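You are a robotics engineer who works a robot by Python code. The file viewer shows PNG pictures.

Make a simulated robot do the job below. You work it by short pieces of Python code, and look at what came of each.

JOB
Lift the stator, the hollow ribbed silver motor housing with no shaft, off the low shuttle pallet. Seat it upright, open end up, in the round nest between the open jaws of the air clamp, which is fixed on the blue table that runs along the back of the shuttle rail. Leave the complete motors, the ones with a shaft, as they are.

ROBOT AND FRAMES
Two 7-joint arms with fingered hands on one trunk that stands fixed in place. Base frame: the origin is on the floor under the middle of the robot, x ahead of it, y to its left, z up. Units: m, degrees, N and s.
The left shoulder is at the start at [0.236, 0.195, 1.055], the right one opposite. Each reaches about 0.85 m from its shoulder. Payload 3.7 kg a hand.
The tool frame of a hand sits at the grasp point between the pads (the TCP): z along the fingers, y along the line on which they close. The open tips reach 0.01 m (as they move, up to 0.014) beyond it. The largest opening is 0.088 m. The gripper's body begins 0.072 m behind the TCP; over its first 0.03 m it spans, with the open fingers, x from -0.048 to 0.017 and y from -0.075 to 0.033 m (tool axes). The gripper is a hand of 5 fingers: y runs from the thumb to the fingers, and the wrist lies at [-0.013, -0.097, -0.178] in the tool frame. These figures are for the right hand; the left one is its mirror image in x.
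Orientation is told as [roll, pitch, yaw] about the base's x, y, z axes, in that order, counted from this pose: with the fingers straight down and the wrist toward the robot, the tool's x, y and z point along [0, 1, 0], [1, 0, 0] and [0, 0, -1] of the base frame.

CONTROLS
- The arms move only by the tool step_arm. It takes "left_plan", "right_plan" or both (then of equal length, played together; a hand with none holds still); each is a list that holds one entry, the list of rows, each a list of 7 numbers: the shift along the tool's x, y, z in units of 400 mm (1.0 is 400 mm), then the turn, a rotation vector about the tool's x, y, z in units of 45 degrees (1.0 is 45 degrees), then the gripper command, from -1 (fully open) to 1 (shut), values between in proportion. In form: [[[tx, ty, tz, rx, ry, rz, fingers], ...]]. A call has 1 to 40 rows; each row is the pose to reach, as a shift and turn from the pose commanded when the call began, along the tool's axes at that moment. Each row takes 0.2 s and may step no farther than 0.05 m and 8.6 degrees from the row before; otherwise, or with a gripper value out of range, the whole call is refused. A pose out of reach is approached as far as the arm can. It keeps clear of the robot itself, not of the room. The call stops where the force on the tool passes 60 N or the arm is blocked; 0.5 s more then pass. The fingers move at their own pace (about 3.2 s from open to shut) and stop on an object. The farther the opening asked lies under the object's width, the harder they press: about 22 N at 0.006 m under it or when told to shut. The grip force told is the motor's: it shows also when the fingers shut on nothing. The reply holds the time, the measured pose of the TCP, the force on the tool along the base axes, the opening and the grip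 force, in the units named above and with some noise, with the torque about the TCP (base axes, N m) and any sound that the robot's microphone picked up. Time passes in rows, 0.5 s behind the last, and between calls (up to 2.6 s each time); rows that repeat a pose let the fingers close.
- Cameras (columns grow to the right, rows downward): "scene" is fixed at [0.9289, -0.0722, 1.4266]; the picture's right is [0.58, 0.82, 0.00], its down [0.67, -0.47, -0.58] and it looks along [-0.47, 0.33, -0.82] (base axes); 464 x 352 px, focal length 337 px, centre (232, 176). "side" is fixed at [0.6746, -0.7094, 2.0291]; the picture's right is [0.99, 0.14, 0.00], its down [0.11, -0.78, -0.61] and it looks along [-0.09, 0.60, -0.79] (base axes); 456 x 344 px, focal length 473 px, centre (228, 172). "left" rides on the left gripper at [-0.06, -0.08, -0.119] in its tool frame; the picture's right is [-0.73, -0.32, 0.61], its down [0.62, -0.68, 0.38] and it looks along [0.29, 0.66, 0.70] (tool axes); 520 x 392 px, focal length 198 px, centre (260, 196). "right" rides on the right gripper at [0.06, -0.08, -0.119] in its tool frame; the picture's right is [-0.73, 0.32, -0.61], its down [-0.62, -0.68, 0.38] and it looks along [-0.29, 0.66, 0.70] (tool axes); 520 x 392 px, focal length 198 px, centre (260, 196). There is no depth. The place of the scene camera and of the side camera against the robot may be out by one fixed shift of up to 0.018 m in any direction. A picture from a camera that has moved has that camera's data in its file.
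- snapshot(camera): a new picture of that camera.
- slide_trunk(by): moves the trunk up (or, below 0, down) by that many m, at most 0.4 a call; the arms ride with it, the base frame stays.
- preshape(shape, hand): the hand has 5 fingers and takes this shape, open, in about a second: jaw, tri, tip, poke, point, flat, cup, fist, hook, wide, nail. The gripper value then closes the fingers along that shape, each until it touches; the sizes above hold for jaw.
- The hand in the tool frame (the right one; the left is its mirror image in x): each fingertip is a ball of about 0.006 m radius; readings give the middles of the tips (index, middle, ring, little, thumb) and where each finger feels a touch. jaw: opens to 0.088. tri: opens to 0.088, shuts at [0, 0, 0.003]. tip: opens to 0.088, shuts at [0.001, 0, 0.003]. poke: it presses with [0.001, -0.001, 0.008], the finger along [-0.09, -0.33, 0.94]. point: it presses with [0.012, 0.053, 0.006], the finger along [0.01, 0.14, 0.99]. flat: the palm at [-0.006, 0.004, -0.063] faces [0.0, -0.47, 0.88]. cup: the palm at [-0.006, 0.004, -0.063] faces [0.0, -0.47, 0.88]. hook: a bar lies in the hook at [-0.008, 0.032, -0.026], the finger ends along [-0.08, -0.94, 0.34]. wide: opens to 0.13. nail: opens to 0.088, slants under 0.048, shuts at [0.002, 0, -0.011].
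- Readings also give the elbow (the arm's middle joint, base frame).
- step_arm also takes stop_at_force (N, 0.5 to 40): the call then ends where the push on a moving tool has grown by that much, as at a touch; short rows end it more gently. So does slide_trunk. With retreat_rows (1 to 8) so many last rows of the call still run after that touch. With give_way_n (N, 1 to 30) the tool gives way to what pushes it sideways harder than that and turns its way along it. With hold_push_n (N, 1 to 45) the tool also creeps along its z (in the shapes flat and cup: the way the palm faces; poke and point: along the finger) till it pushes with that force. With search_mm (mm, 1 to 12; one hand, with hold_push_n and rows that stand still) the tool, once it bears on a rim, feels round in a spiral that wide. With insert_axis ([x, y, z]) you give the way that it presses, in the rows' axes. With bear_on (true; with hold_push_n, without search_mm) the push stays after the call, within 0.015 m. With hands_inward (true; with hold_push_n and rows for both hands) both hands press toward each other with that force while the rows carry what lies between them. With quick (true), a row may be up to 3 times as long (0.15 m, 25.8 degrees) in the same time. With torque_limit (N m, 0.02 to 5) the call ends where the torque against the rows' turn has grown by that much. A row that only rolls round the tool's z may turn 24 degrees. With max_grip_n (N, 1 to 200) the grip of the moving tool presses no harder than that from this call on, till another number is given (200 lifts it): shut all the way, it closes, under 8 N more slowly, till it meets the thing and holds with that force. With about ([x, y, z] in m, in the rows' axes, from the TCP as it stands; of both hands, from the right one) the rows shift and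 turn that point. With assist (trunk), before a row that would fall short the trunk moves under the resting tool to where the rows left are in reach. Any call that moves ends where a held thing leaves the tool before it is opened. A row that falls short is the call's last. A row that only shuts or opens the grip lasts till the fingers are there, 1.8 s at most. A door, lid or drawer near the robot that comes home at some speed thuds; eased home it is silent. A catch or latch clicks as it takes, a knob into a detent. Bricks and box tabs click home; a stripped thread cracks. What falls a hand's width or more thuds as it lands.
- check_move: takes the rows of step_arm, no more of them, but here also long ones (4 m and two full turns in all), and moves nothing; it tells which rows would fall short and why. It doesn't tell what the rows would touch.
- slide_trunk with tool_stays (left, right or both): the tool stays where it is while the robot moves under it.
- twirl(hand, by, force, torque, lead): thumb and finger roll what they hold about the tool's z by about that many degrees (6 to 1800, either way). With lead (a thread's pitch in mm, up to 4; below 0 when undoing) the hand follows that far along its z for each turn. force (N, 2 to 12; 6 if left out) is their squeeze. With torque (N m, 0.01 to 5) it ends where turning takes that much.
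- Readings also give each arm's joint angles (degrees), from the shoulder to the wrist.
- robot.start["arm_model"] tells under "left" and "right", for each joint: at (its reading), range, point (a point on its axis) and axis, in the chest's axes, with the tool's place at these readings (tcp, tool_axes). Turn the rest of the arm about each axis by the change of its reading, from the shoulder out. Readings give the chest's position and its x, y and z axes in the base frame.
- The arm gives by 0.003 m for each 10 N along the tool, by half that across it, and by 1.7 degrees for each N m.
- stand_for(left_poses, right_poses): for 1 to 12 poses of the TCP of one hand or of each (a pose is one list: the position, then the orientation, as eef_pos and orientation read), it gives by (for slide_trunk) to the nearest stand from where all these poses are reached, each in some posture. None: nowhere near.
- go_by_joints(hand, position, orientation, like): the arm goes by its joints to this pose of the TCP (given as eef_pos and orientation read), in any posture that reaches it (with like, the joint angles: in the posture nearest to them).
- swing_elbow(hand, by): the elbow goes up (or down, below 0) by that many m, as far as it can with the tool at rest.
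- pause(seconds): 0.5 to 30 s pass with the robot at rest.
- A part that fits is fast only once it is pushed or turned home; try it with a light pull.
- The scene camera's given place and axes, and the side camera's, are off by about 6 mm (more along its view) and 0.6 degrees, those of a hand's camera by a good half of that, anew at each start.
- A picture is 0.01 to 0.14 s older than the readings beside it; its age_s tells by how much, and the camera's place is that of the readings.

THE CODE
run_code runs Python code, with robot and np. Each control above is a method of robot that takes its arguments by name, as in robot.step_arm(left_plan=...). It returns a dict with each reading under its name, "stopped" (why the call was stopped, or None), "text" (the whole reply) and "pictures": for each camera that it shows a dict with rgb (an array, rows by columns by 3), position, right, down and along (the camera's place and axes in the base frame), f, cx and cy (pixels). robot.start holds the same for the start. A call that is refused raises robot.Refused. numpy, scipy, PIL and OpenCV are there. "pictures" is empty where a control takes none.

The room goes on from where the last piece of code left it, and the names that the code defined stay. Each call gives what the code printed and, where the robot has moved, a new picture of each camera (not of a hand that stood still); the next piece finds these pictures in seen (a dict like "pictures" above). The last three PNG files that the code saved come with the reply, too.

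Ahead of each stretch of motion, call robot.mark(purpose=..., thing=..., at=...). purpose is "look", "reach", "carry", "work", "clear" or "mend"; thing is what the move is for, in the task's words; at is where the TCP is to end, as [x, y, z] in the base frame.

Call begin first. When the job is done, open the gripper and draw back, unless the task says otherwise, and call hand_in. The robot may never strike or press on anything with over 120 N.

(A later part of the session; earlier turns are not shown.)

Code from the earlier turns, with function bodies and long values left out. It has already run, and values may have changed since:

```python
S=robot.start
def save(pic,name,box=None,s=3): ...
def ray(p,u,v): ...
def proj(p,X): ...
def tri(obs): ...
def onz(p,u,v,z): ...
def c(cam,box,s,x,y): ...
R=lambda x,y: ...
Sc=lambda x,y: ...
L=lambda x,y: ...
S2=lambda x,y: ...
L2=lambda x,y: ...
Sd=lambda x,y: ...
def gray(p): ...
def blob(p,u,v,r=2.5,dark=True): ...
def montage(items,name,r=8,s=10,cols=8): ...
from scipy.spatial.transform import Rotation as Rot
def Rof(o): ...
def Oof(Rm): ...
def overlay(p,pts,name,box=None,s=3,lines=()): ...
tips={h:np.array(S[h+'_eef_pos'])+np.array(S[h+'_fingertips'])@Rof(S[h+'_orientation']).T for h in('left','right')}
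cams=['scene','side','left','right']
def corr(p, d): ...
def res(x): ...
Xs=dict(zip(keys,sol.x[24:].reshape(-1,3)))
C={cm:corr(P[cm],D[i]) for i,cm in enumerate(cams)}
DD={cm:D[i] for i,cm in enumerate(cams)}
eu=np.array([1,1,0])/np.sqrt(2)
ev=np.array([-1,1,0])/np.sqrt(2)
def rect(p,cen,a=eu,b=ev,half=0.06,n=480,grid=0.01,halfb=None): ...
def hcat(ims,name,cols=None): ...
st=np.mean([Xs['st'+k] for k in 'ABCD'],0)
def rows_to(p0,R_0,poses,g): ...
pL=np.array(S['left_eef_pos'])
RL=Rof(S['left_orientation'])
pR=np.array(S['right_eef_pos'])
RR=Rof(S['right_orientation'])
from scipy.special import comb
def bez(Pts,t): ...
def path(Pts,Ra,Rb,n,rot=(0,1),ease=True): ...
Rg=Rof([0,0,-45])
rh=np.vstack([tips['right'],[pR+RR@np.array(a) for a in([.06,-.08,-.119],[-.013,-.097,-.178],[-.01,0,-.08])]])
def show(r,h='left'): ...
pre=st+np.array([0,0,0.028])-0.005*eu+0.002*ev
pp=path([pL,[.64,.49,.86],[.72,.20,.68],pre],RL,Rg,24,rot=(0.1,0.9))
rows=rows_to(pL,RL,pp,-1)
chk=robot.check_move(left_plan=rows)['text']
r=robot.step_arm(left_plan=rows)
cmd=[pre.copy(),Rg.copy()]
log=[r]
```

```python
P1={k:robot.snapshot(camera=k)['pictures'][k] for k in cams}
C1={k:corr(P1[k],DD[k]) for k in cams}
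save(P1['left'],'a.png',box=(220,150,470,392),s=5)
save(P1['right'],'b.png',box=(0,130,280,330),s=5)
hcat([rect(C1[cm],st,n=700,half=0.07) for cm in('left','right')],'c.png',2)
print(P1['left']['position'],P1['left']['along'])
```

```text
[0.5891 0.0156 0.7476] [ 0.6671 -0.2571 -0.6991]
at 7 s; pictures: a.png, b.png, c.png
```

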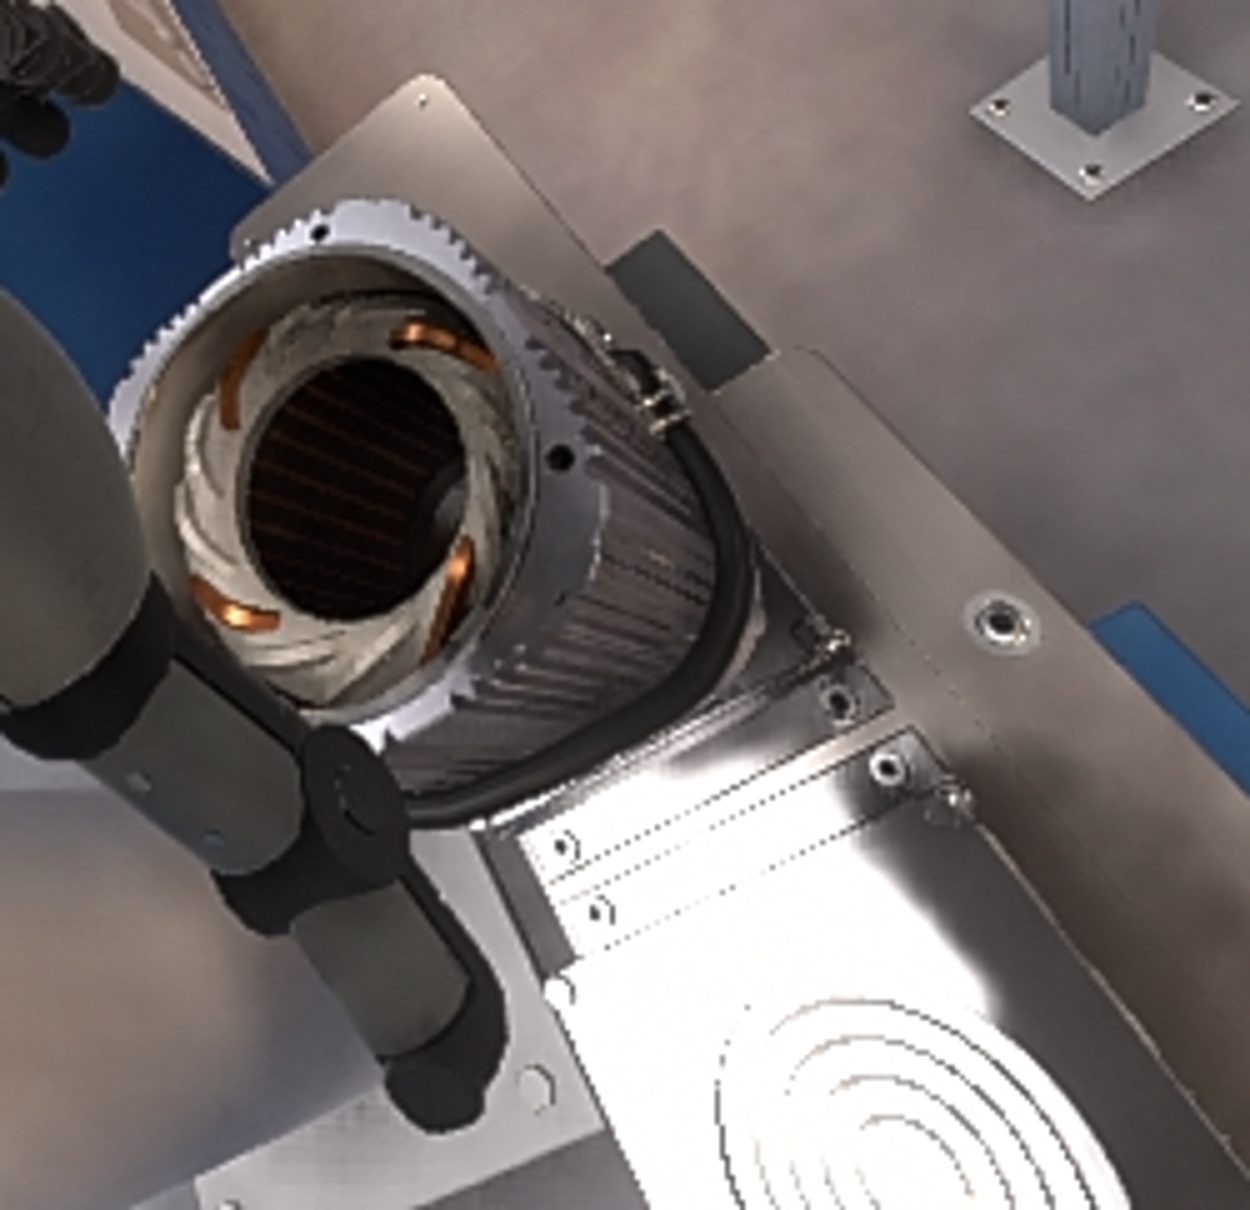

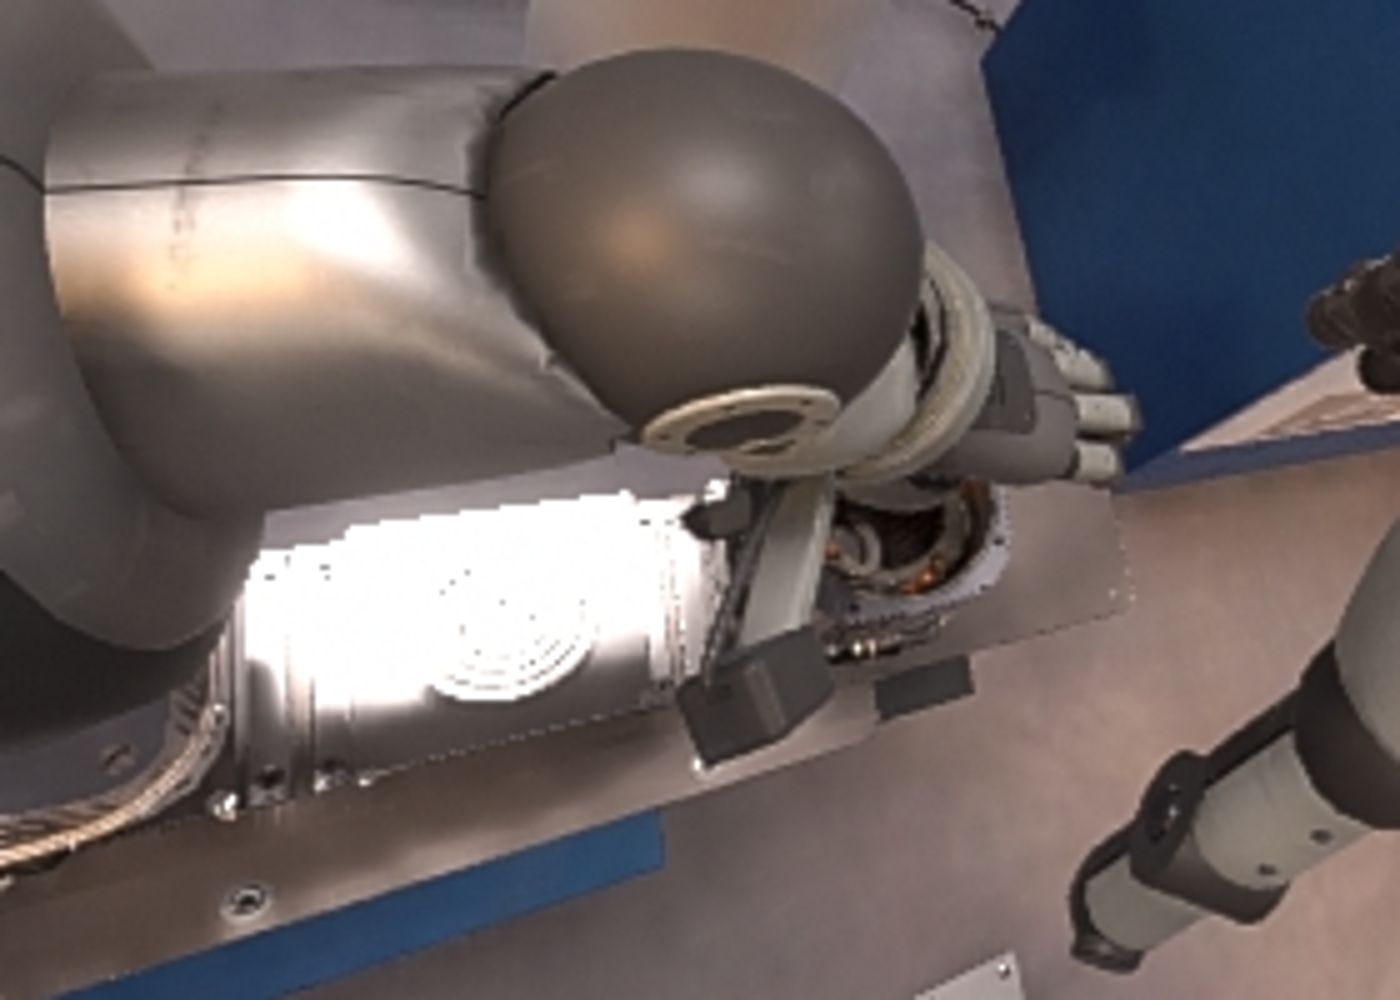

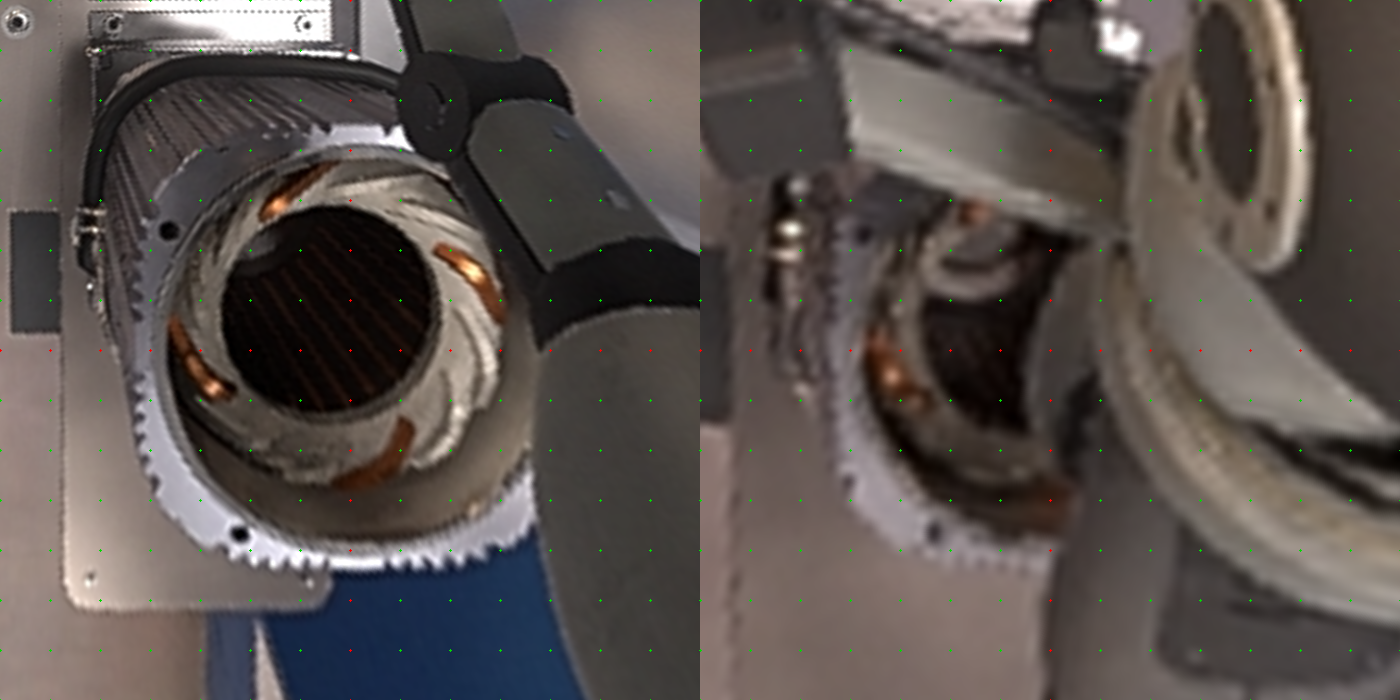

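```python
def go(poses,g,**kw):
    global r
    r=robot.step_arm(left_plan=rows_to(cmd[0],cmd[1],poses,g),**kw)
    cmd[0]=np.array(poses[-1][0]);cmd[1]=poses[-1][1].copy();log.append(r);show(r);return r
gp=st+np.array([0,0,-0.015])-0.0045*eu+0.002*ev
robot.mark(purpose='reach',thing='stator',at=[float(a) for a in gp])
pp=path([cmd[0],gp],Rg,Rg,5)
go(pp+[pp[-1]]*2,[-1,-1,-1,-0.9,-0.8,1,1])
```

```text
clock: 10.4
left_eef_pos: [0.6873, 0.0008, 0.5872]
left_orientation: [-0.1, 0.2, -45.1]
left_wrist_force: [-0.1, 0.0, 5.3]
left_mean force: [0.39, 0.09, 3.46]
left_moment: [0.13, 0.2, -0.19]
left_opening: 0.0849
left_gripper_force: 22.3
left_shape: wide
left_fingertips: [[-0.0053, 0.0524, -0.0001], [0.0091, 0.0498, 0.0025], [0.0225, 0.0499, 0.0001], [0.0354, 0.048, -0.0156], [-0.0003, -0.0479, 0.0019]]
left_touch: [[-0.0064, 0.0462, -0.015], [0.0095, 0.0469, 0.0031], [0.0234, 0.046, -0.0017], [0.0346, 0.0436, -0.0151], [-0.0014, -0.0421, -0.0134]]
left_joint angles: [63.0, 16.4, -43.6, 87.9, 30.9, -58.0, -4.9]
left_elbow: [0.385, 0.2676, 0.7677]
right_eef_pos: [0.6076, -0.0178, 0.8731]
right_wrist_force: [-0.4, -0.3, 0.2]
right_elbow: [0.5239, -0.3145, 0.9329]
left joints allow a turn about the tool's z of: [110.0, -170.0]
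trunk travel left (down, up): [-0.084, 0.331]
chest position: [0.2201, 0.0003, 1.0677]
chest axes: [[0.7736, 0.0, -0.6337], [0.0, 1.0, 0.0], [0.6337, 0.0, 0.7736]]
at 10 s; pictures: scene, left, side
```

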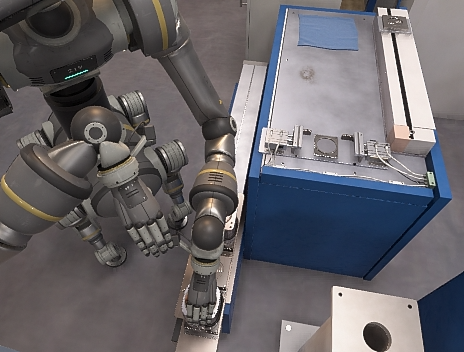

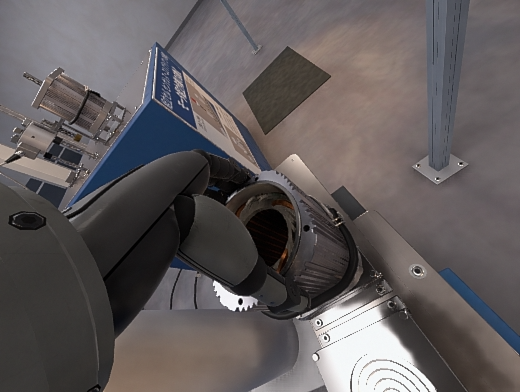

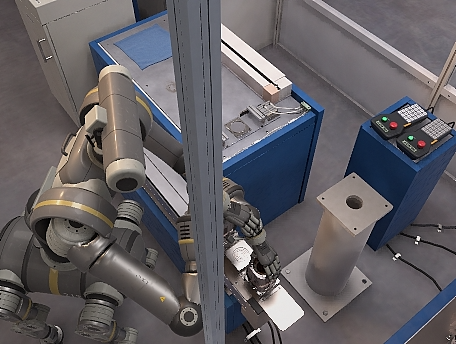

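```python
P2={k:robot.snapshot(camera=k)['pictures'][k] for k in cams}
r2=r
up=gp+np.array([0,0,0.035])
robot.mark(purpose='carry',thing='stator',at=[float(a) for a in up])
pp=path([cmd[0],up],Rg,Rg,7)
go(pp,1)
P3={k:robot.snapshot(camera=k)['pictures'][k] for k in cams}
r3=r
hcat([overlay(p['left'],[],None,box=(190,140,420,360),s=3) for p in(P2,P3)],'a.png')
hcat([overlay(p['side'],[],None,box=(215,210,315,335),s=7) for p in(P2,P3)],'b.png')
```

```text
clock: 12.1
left_eef_pos: [0.6879, 0.0018, 0.6209]
left_orientation: [0.0, 0.2, -44.9]
left_wrist_force: [0.0, 0.7, 0.0]
left_moment: [-0.03, 0.01, -0.01]
left_opening: 0.0276
left_gripper_force: 0.0
left_shape: wide
left_fingertips: [[-0.0049, 0.0296, 0.0043], [0.0094, 0.0264, 0.0028], [0.0221, 0.0436, 0.0002], [0.0355, 0.0371, -0.0114], [0.0, -0.0015, 0.0002]]
left_joint angles: [64.2, 17.3, -42.6, 93.1, 31.3, -63.1, -2.9]
left_elbow: [0.3928, 0.2757, 0.769]
right_eef_pos: [0.6078, -0.0178, 0.8732]
right_wrist_force: [0.3, -0.2, 0.3]
right_elbow: [0.5239, -0.3145, 0.9329]
left joints allow a turn about the tool's z of: [130.0, -150.0]
trunk travel left (down, up): [-0.085, 0.331]
chest position: [0.2203, 0.0003, 1.0677]
chest axes: [[0.7734, 0.0, -0.6339], [0.0, 1.0, 0.0], [0.6339, 0.0, 0.7734]]
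stopped in row 7 (left hand): the held thing left the tool; the commanded pose is now the measured one
at 12 s; pictures: scene, left, side, a.png, b.png
```

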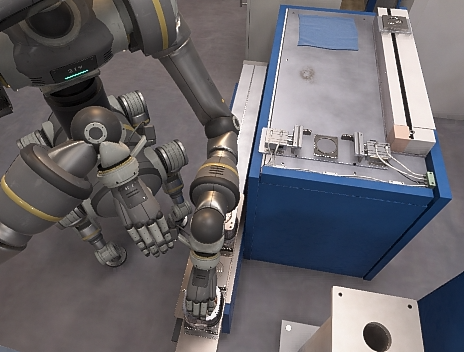

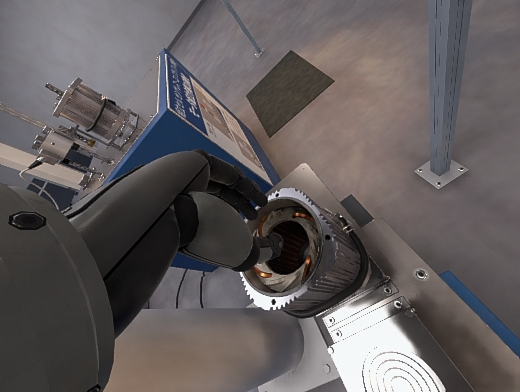

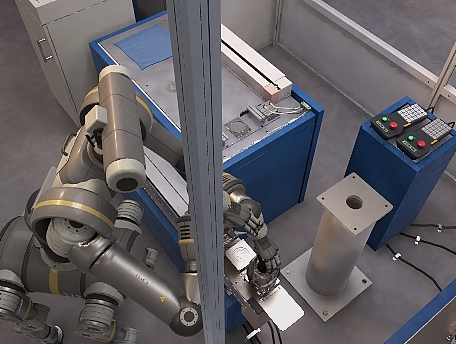

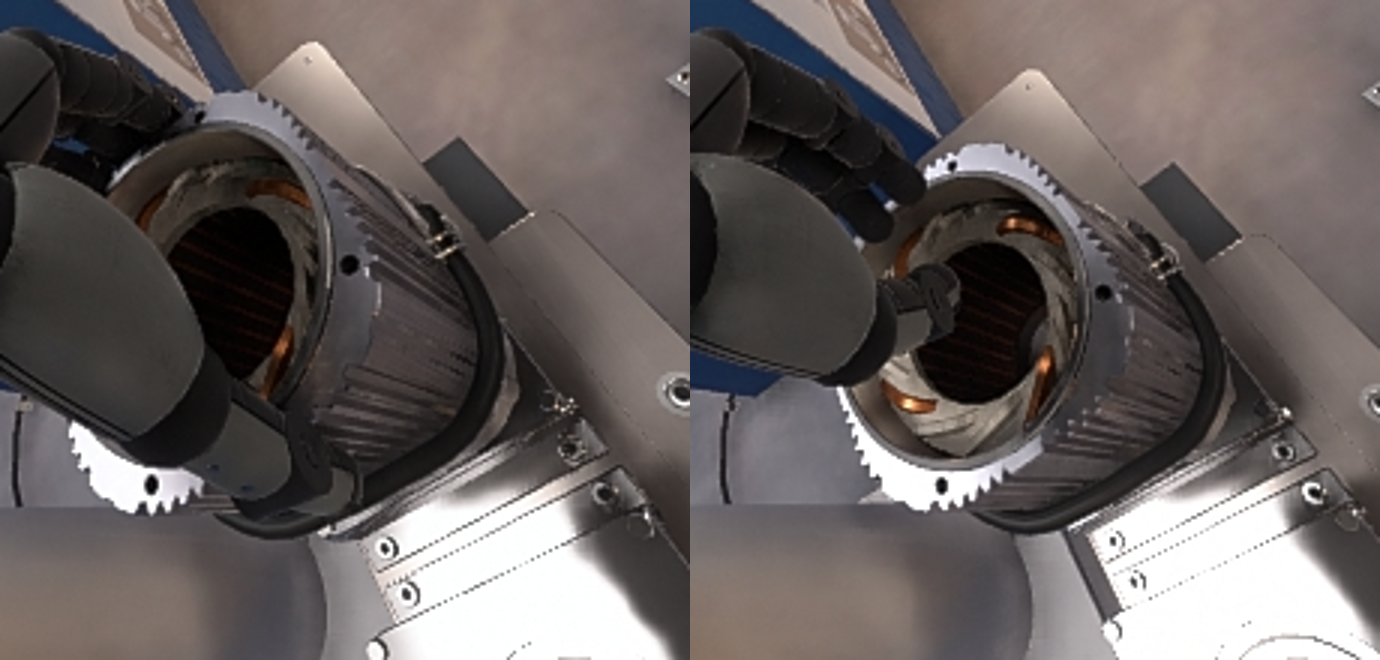

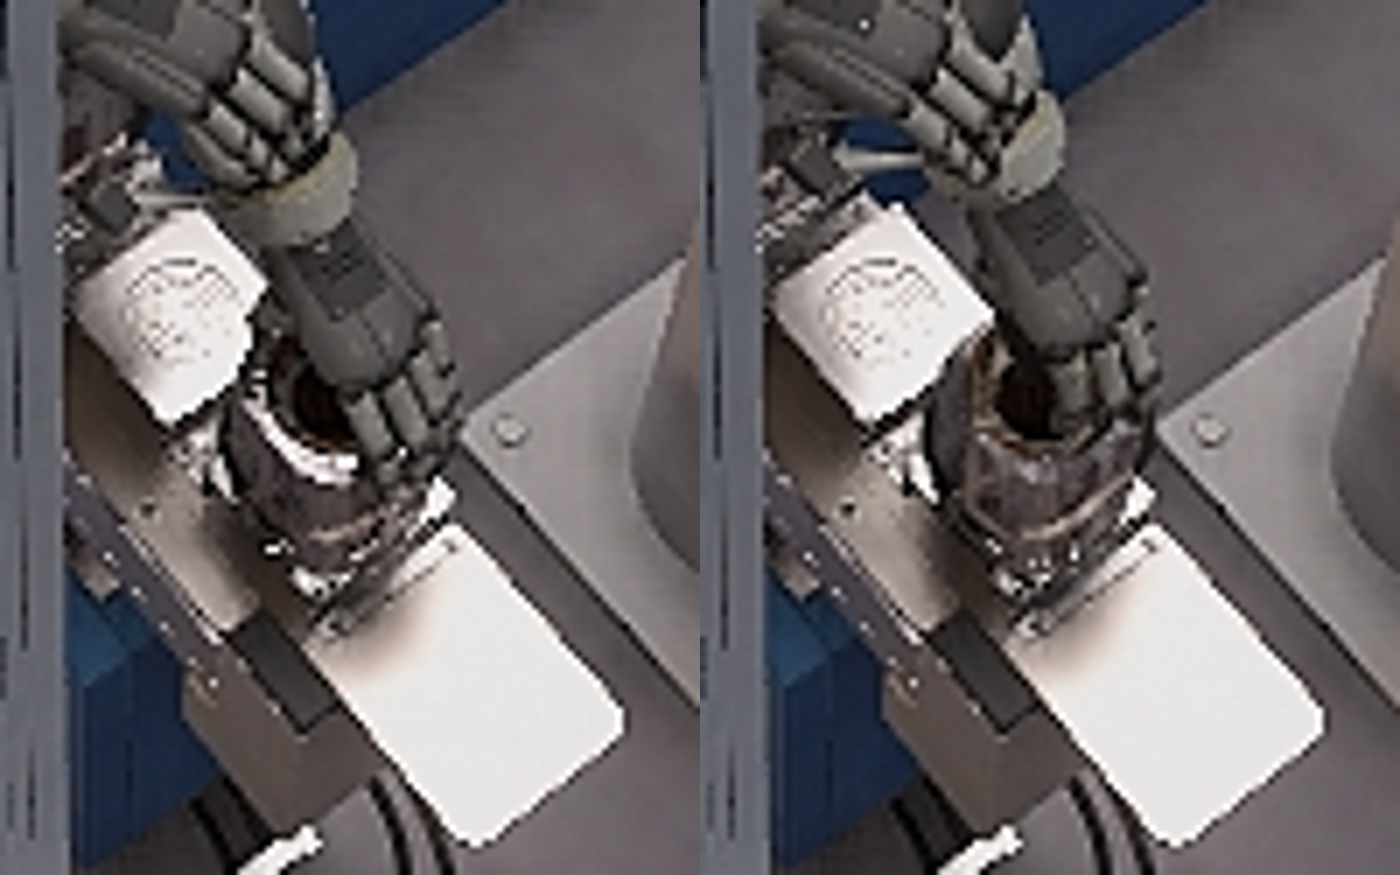

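```python
cmd[0]=np.array(r['left_eef_pos']);cmd[1]=Rof(r['left_orientation'])
C2={k:corr(P2[k],DD[k]) for k in cams};C3={k:corr(P3[k],DD[k]) for k in cams}
hcat([rect(Cx['left'],st,n=520,half=0.065) for Cx in(C1,C2,C3)],'a.png')
for Cx in(C1,C2,C3):
    out=[]
    for k in 'ACD':
        u,v=blob(Cx['left'],*proj(Cx['left'],Xs['st'+k]),r=4)
        d=onz(Cx['left'],u,v,st[2])-st;out.append([d@eu,d@ev])
    print(np.array(out).ravel())
save(P2['left'],'b.png',box=(190,140,380,340),s=6)
hcat([overlay(P2['right'],[],None,box=(120,180,240,290),s=6),overlay(P2['scene'],[],None,box=(160,250,250,350),s=7)],'c.png')
```

```text
[ 0.0241  0.0371 -0.0221 -0.037  -0.0362  0.0238]
[ 0.0222  0.0327 -0.0199 -0.0391 -0.0354  0.0224]
[ 0.0242  0.0378 -0.0187 -0.0332 -0.0362  0.02  ]
at 12 s; pictures: a.png, b.png, c.png
```

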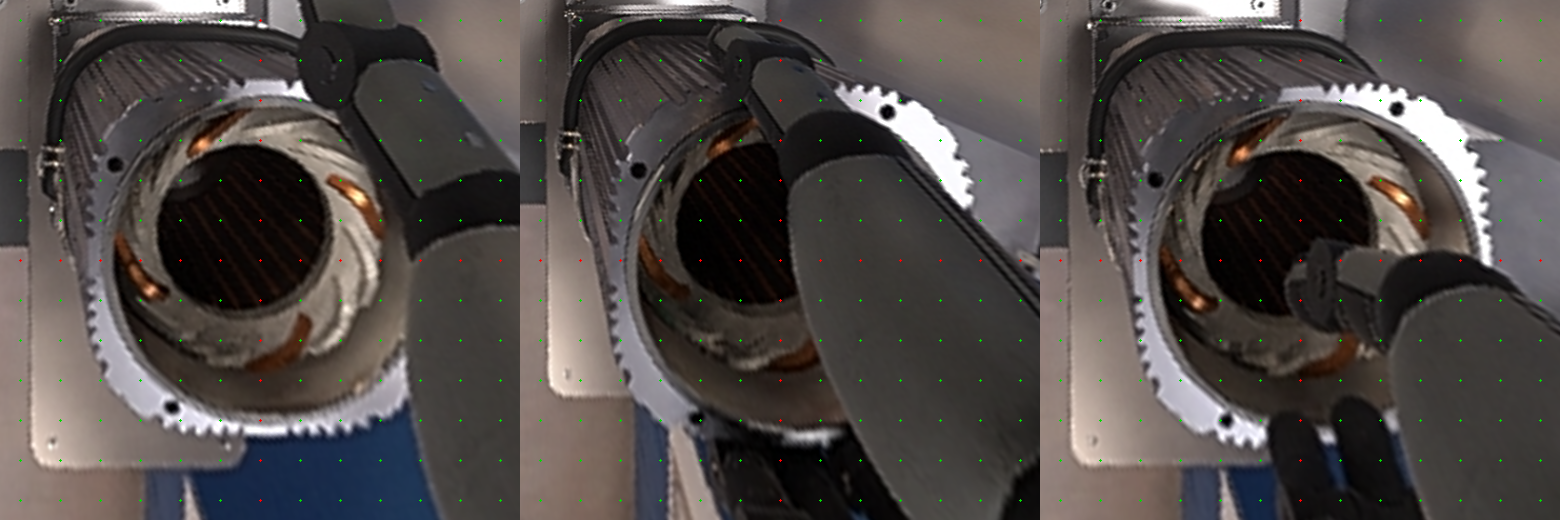

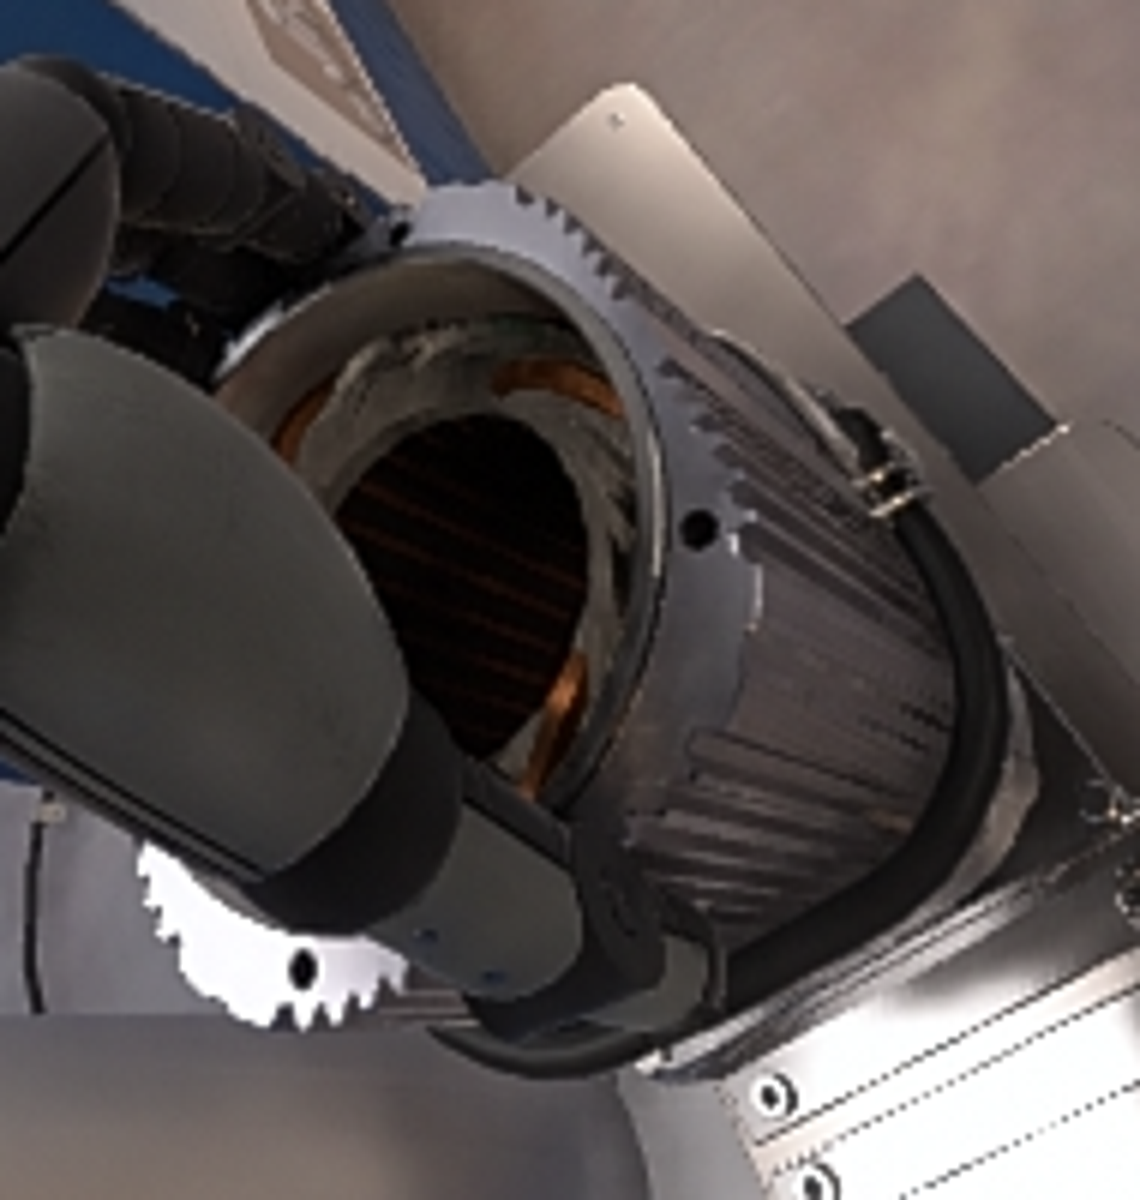

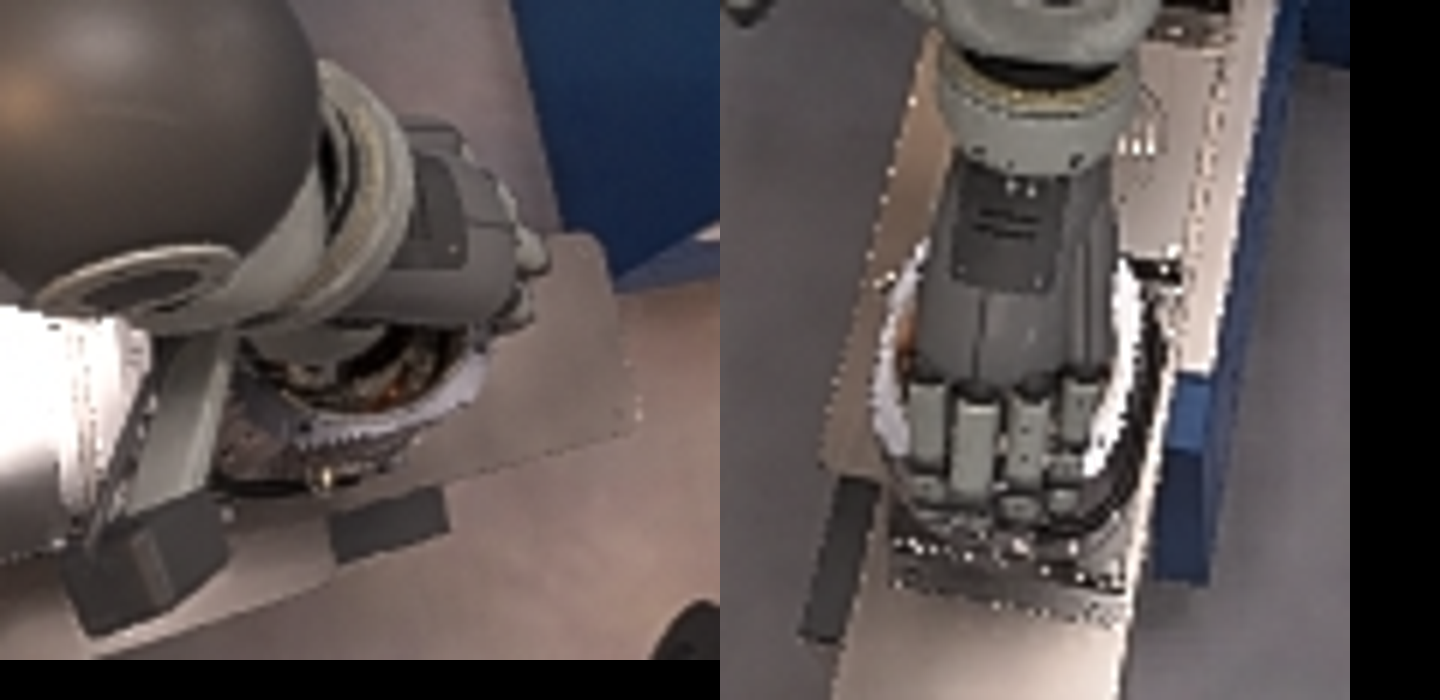

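```python
def tool(rr): return np.array(rr['left_eef_pos']),Rof(rr['left_orientation'])
def intool(p,rr):
    t,Rm=tool(rr);q=dict(p);q['position']=Rm.T@(p['position']-t)
    for k in('right','down','along'): q[k]=Rm.T@p[k]
    return q
T2=intool(C2['left'],r2);print(T2['position'])
for x in(-0.005,-0.007,-0.009):
    o,d=ray(T2,293.3,288.3);print(x,o+d*(x-o[0])/d[0])
T1=intool(C1['left'],log[0])
for x in(-0.005,-0.007,-0.009):
    o,d=ray(T1,220+358/5,150+803/5);print('wide',x,o+d*(x-o[0])/d[0])
def circ(cn,a,b,rad,n=40):
    t=np.linspace(0,2*np.pi,n);return np.asarray(cn)+rad*(np.cos(t)[:,None]*a+np.sin(t)[:,None]*b)
def ball(p,X,rad=0.006):
    d=np.asarray(X)-p['position'];d/=np.linalg.norm(d);a=np.cross(d,[1,0,0.]);a/=np.linalg.norm(a);return circ(X,a,np.cross(d,a),rad)
overlay(T2,r2['left_touch'],'a.png',box=(190,140,340,330),s=6,lines=[ball(T2,X) for X in r2['left_fingertips']])
T3=intool(C3['left'],r3)
hcat([overlay(T1,[],None,box=(170,130,350,392),s=4,lines=[ball(T1,X) for X in log[0]['left_fingertips']]),overlay(T3,[],None,box=(170,130,350,392),s=4,lines=[ball(T3,X) for X in r3['left_fingertips']])],'b.png')
```

```text
[-0.0563 -0.0767 -0.1199]
-0.005 [-0.005  -0.0457 -0.0112]
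-0.007 [-0.007  -0.0469 -0.0155]
-0.009 [-0.009  -0.0481 -0.0197]
wide -0.005 [-0.005  -0.0562 -0.02  ]
wide -0.007 [-0.007  -0.0569 -0.0238]
wide -0.009 [-0.009  -0.0577 -0.0276]
at 12 s; pictures: a.png, b.png
```

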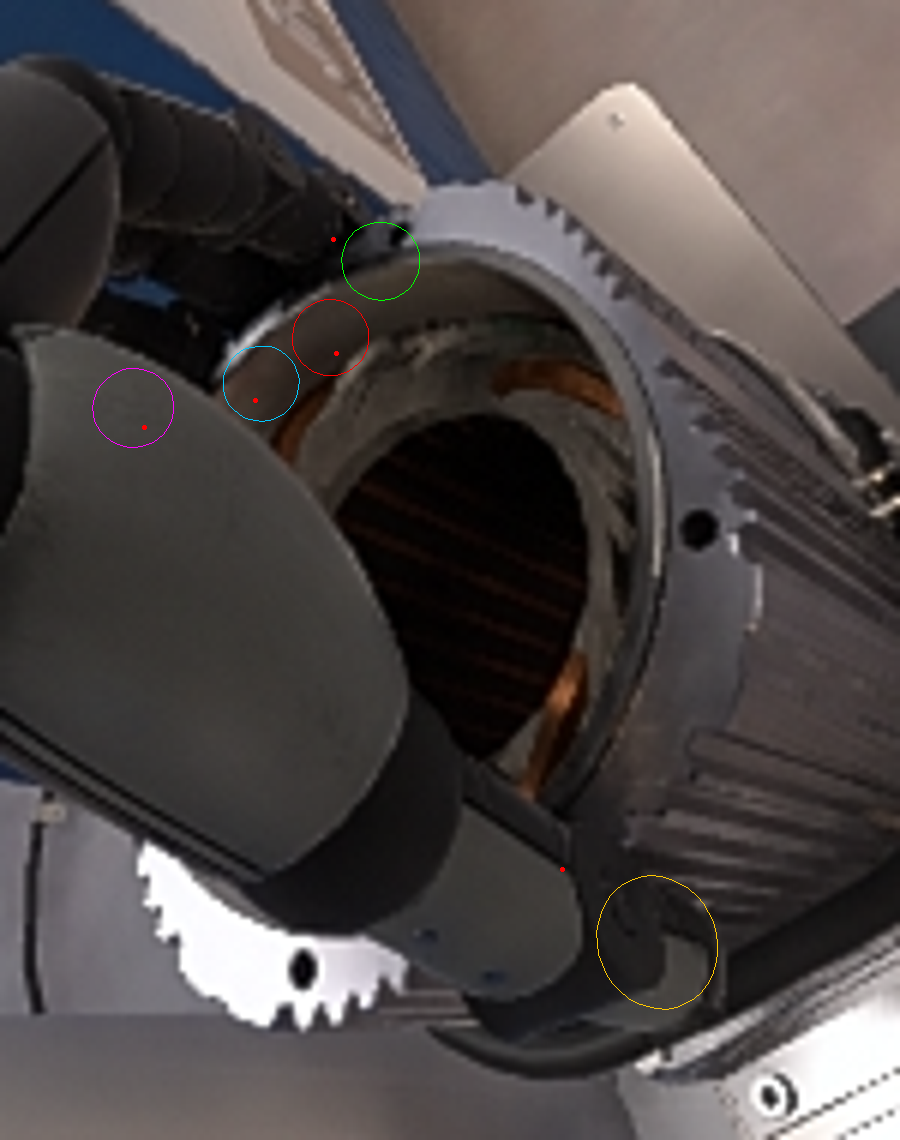

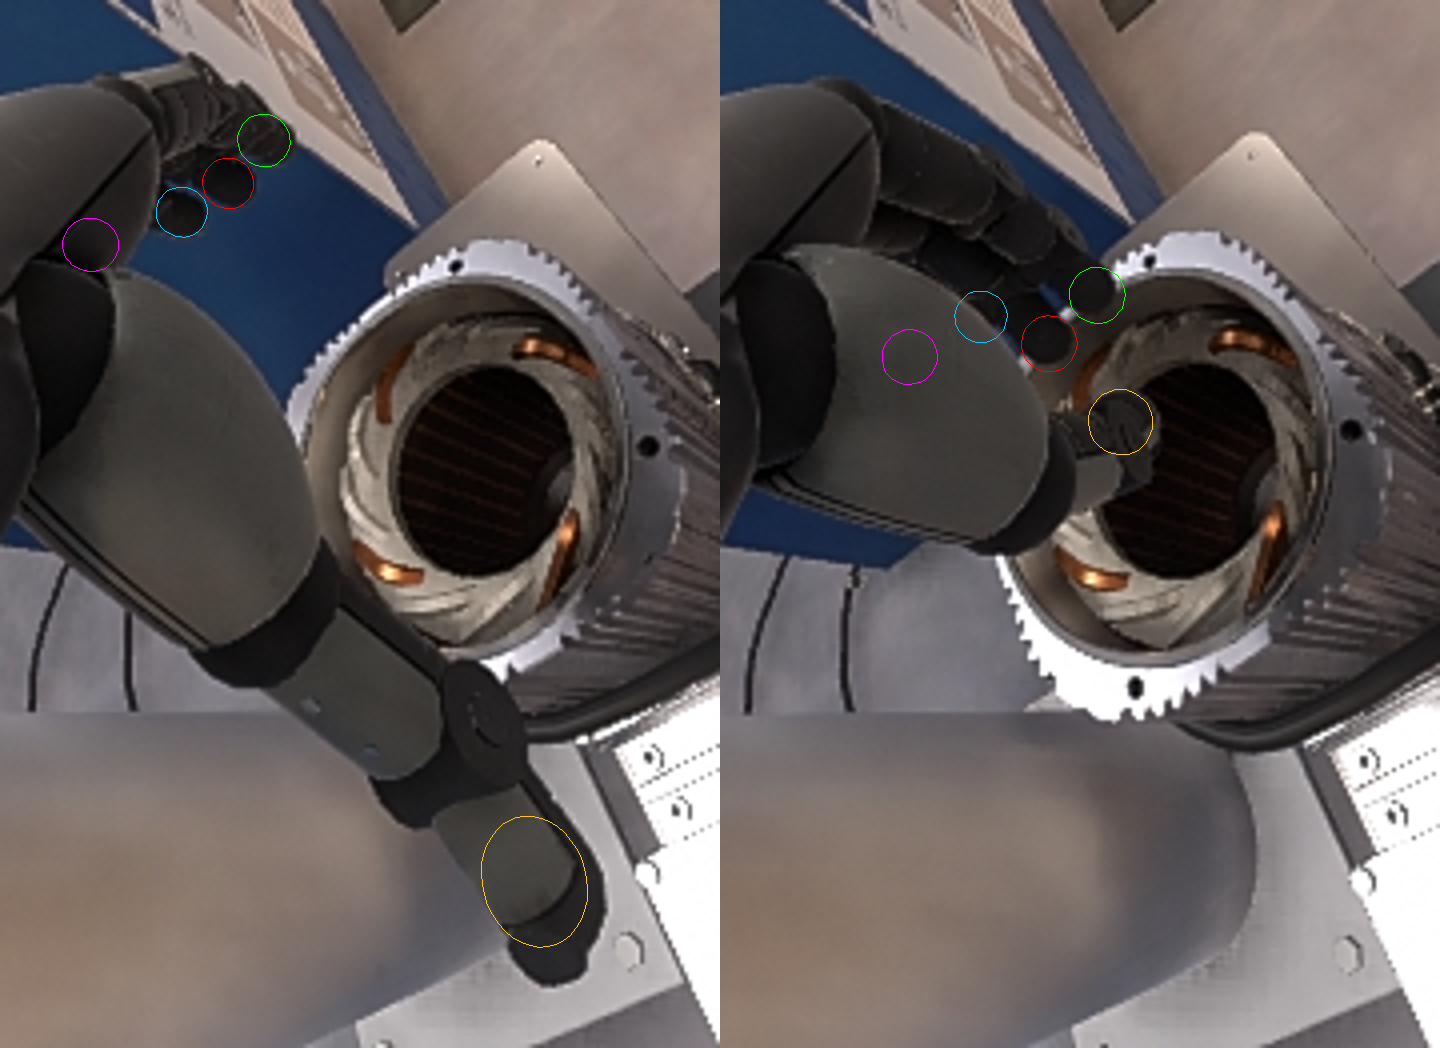

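```python
st1=st+0.0023*eu-0.0012*ev
gp=st1+np.array([0,0,-0.0105])-0.003*eu+0.0005*ev
robot.mark(purpose='mend',thing='stator',at=[float(a) for a in gp])
go([(cmd[0],cmd[1])],[-0.7])
if r['left_opening']<0.098: go([(cmd[0],cmd[1])],[-0.75])
assert r['left_opening']>0.098
pp=path([cmd[0],gp],cmd[1],Rg,4)
go(pp+[pp[-1]]*4,[-0.75]*4+[1]*4)
r4=r;P4={k:robot.snapshot(camera=k)['pictures'][k] for k in cams}
```

```text
clock: 14.1
left_eef_pos: [0.6879, 0.0018, 0.6208]
left_orientation: [0.0, 0.2, -44.9]
left_wrist_force: [0.3, 0.7, 1.1]
left_mean force: [0.06, 0.14, 0.01]
left_moment: [-0.02, 0.0, -0.02]
left_opening: 0.1113
left_gripper_force: 0.1
left_shape: wide
left_fingertips: [[-0.0055, 0.0603, -0.0055], [0.0087, 0.0607, -0.0034], [0.0225, 0.0621, -0.0072], [0.0344, 0.054, -0.0198], [-0.0001, -0.0608, -0.0051]]
left_joint angles: [64.2, 17.3, -42.6, 93.1, 31.3, -63.1, -2.9]
left_elbow: [0.3928, 0.2757, 0.769]
right_eef_pos: [0.6079, -0.0177, 0.8731]
right_wrist_force: [0.3, -0.2, -0.5]
right_elbow: [0.5239, -0.3145, 0.9329]
left joints allow a turn about the tool's z of: [130.0, -150.0]
trunk travel left (down, up): [-0.085, 0.331]
chest position: [0.2204, 0.0003, 1.0676]
chest axes: [[0.7732, 0.0, -0.6341], [0.0, 1.0, 0.0], [0.6341, 0.0, 0.7732]]
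clock: 17.6
left_eef_pos: [0.6927, 0.0037, 0.5911]
left_orientation: [-0.3, -0.1, -44.9]
left_wrist_force: [-0.1, 1.7, 4.9]
left_mean force: [0.45, 0.61, 3.83]
left_moment: [-0.08, 0.03, -0.05]
left_opening: 0.0823
left_gripper_force: 22.5
left_shape: wide
left_fingertips: [[-0.0049, 0.0526, 0.001], [0.0102, 0.0482, 0.004], [0.0229, 0.0478, -0.0005], [0.0353, 0.0429, -0.0132], [-0.001, -0.0489, 0.0009]]
left_touch: [[-0.006, 0.0443, -0.0102], [0.0089, 0.0449, 0.0038], [0.0236, 0.0435, -0.0018], -, [-0.0003, -0.0431, -0.0107]]
left_joint angles: [63.5, 16.6, -43.0, 87.8, 31.7, -57.9, -5.6]
left_elbow: [0.3873, 0.2686, 0.7671]
right_eef_pos: [0.6076, -0.0176, 0.8732]
right_wrist_force: [0.5, 0.1, 0.2]
right_elbow: [0.5239, -0.3145, 0.9329]
left joints allow a turn about the tool's z of: [110.0, -160.0]
trunk travel left (down, up): [-0.085, 0.331]
chest position: [0.22, 0.0004, 1.0677]
chest axes: [[0.7736, -0.0001, -0.6337], [0.0, 1.0, -0.0001], [0.6337, 0.0001, 0.7736]]
at 18 s; pictures: scene, left, side
```

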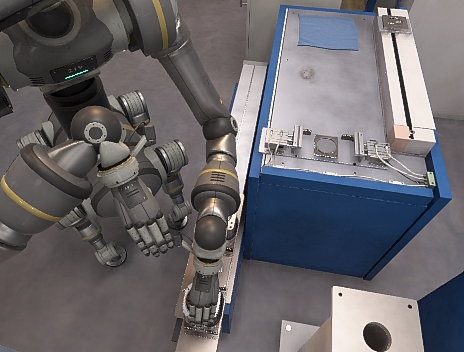

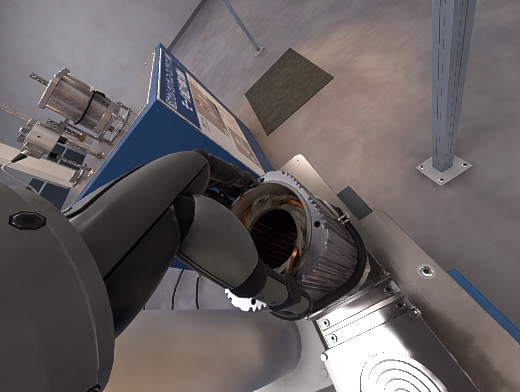

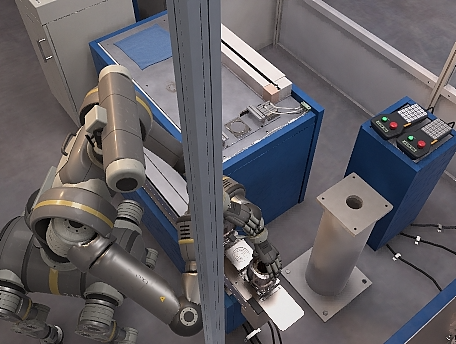

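```python
up=gp+np.array([0,0,0.007])
robot.mark(purpose='carry',thing='stator',at=[float(a) for a in up])
go(path([cmd[0],up],Rg,Rg,4,ease=False),1)
r5=r;P5={k:robot.snapshot(camera=k)['pictures'][k] for k in cams}
hcat([overlay(p['left'],[],None,box=(190,140,420,360),s=3) for p in(P4,P5)],'a.png')
hcat([rect(corr(p['left'],DD['left']),st,n=650,half=0.065) for p in(P4,P5)],'b.png')
```

```text
clock: 18.9
left_eef_pos: [0.6936, 0.0033, 0.594]
left_orientation: [-0.4, 0.0, -44.8]
left_wrist_force: [0.1, -1.6, -5.1]
left_moment: [-0.05, 0.07, -0.02]
left_opening: 0.0819
left_gripper_force: 21.7
left_shape: wide
left_fingertips: [[-0.0052, 0.051, 0.0013], [0.0102, 0.0482, 0.004], [0.0229, 0.0478, -0.0005], [0.0353, 0.0429, -0.0132], [-0.001, -0.0489, 0.0009]]
left_touch: [[-0.0055, 0.0447, -0.0074], [0.0094, 0.044, 0.0042], [0.0234, 0.0433, 0.0002], -, [-0.0009, -0.0424, -0.0082]]
left_joint angles: [63.6, 16.7, -42.9, 88.3, 31.7, -58.6, -5.3]
left_elbow: [0.387, 0.2707, 0.7677]
right_eef_pos: [0.6083, -0.0178, 0.8734]
right_wrist_force: [0.6, -0.1, 0.0]
right_elbow: [0.5239, -0.3145, 0.9329]
left joints allow a turn about the tool's z of: [110.0, -170.0]
trunk travel left (down, up): [-0.085, 0.331]
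chest position: [0.2208, -0.0007, 1.0679]
chest axes: [[0.7727, 0.0001, -0.6348], [0.0, 1.0, 0.0001], [0.6348, -0.0001, 0.7727]]
at 19 s; pictures: scene, side, a.png, b.png
```

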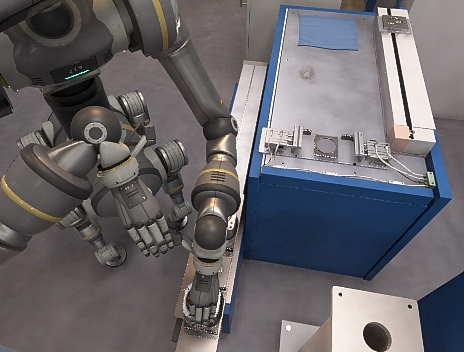

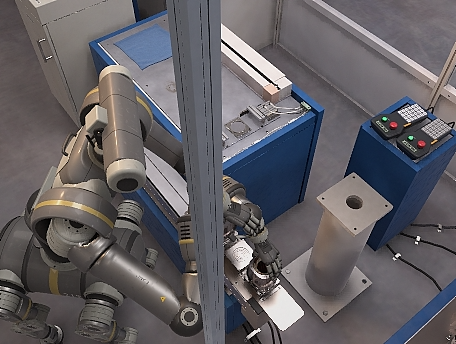

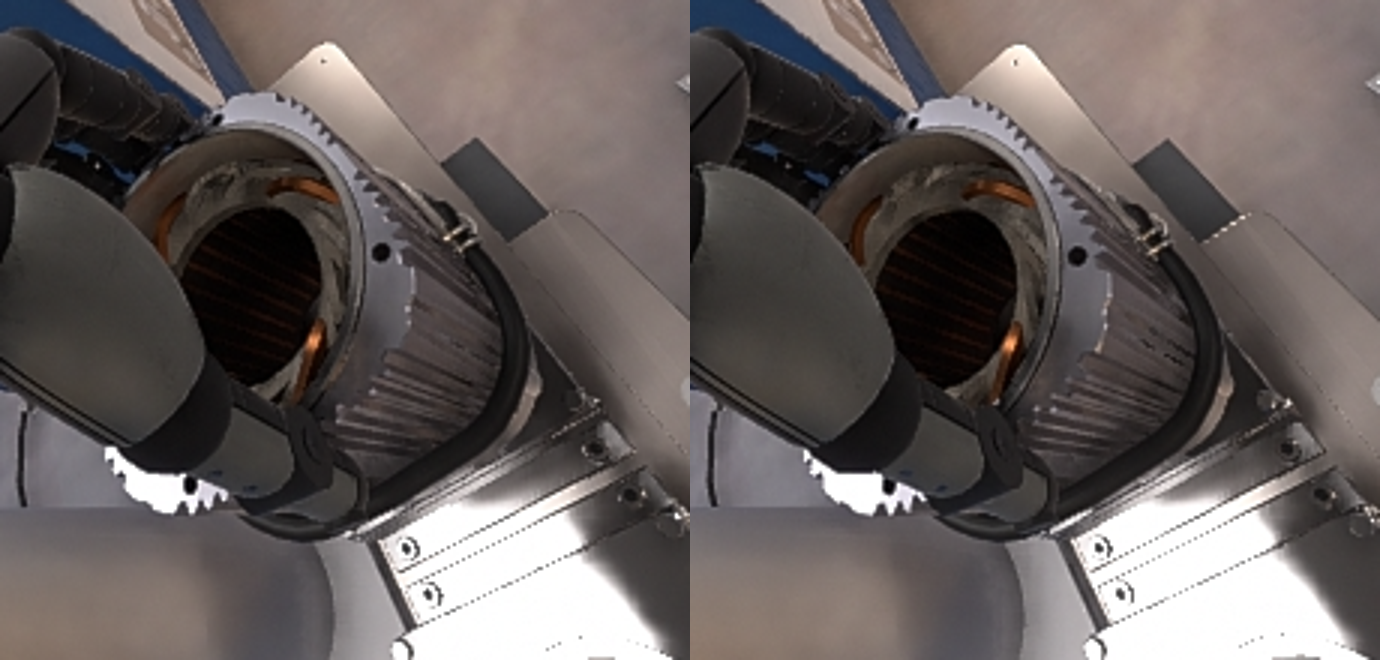

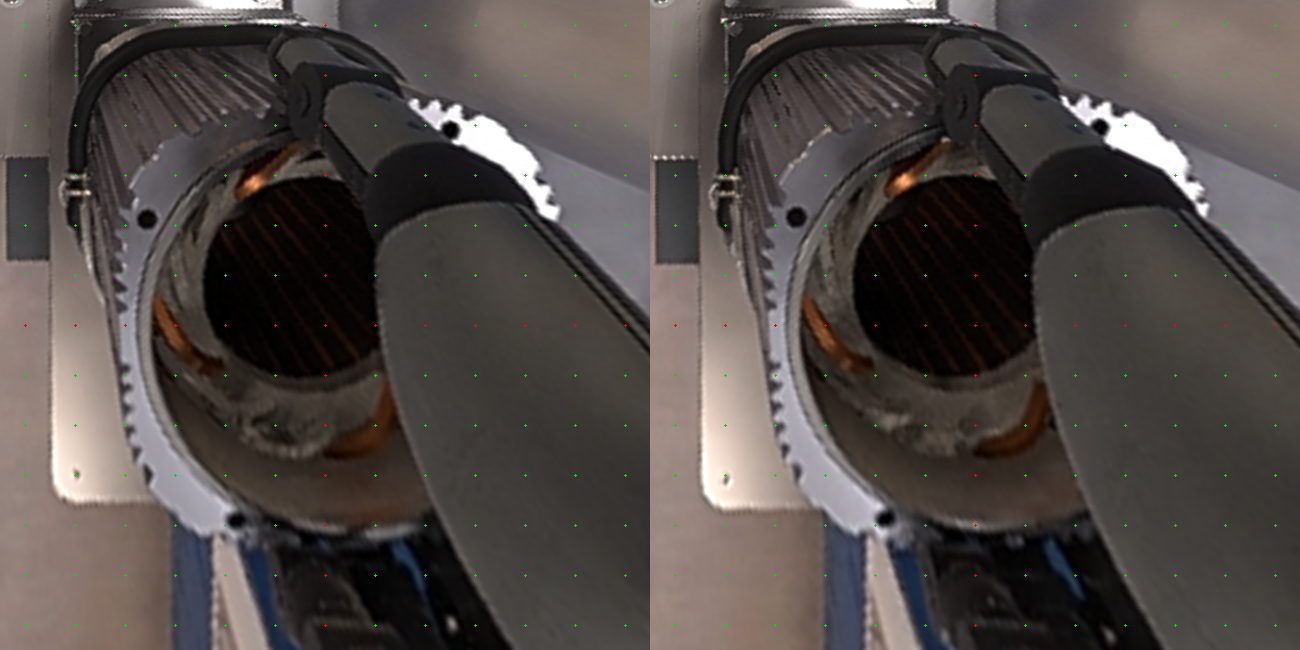

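```python
r=robot.pause(seconds=0.8);show(r)
```

```text
clock: 19.7
left_eef_pos: [0.6944, 0.005, 0.5934]
left_orientation: [-0.3, 0.1, -44.8]
left_wrist_force: [-1.0, -0.2, -5.7]
left_mean force: [-0.03, -0.64, -5.41]
left_moment: [0.01, 0.11, -0.03]
left_opening: 0.0819
left_gripper_force: 22.2
left_shape: wide
left_fingertips: [[-0.0052, 0.052, 0.0018], [0.008, 0.0484, 0.0043], [0.0229, 0.0471, -0.0001], [0.0353, 0.0429, -0.0132], [-0.0011, -0.0482, 0.0019]]
left_touch: [[-0.0061, 0.0463, -0.008], [0.0097, 0.0448, 0.0029], [0.0237, 0.0437, 0.0006], -, [-0.0018, -0.0434, -0.007]]
left_joint angles: [63.6, 16.7, -43.0, 88.4, 31.6, -58.7, -5.2]
left_elbow: [0.387, 0.2707, 0.7677]
right_eef_pos: [0.6082, -0.0177, 0.8732]
right_wrist_force: [0.6, -0.1, -0.4]
right_elbow: [0.5239, -0.3145, 0.9329]
trunk travel left (down, up): [-0.085, 0.331]
chest position: [0.2207, -0.0006, 1.068]
chest axes: [[0.7729, 0.0, -0.6346], [0.0, 1.0, 0.0], [0.6346, 0.0, 0.7729]]
at 20 s; pictures: scene, side
```

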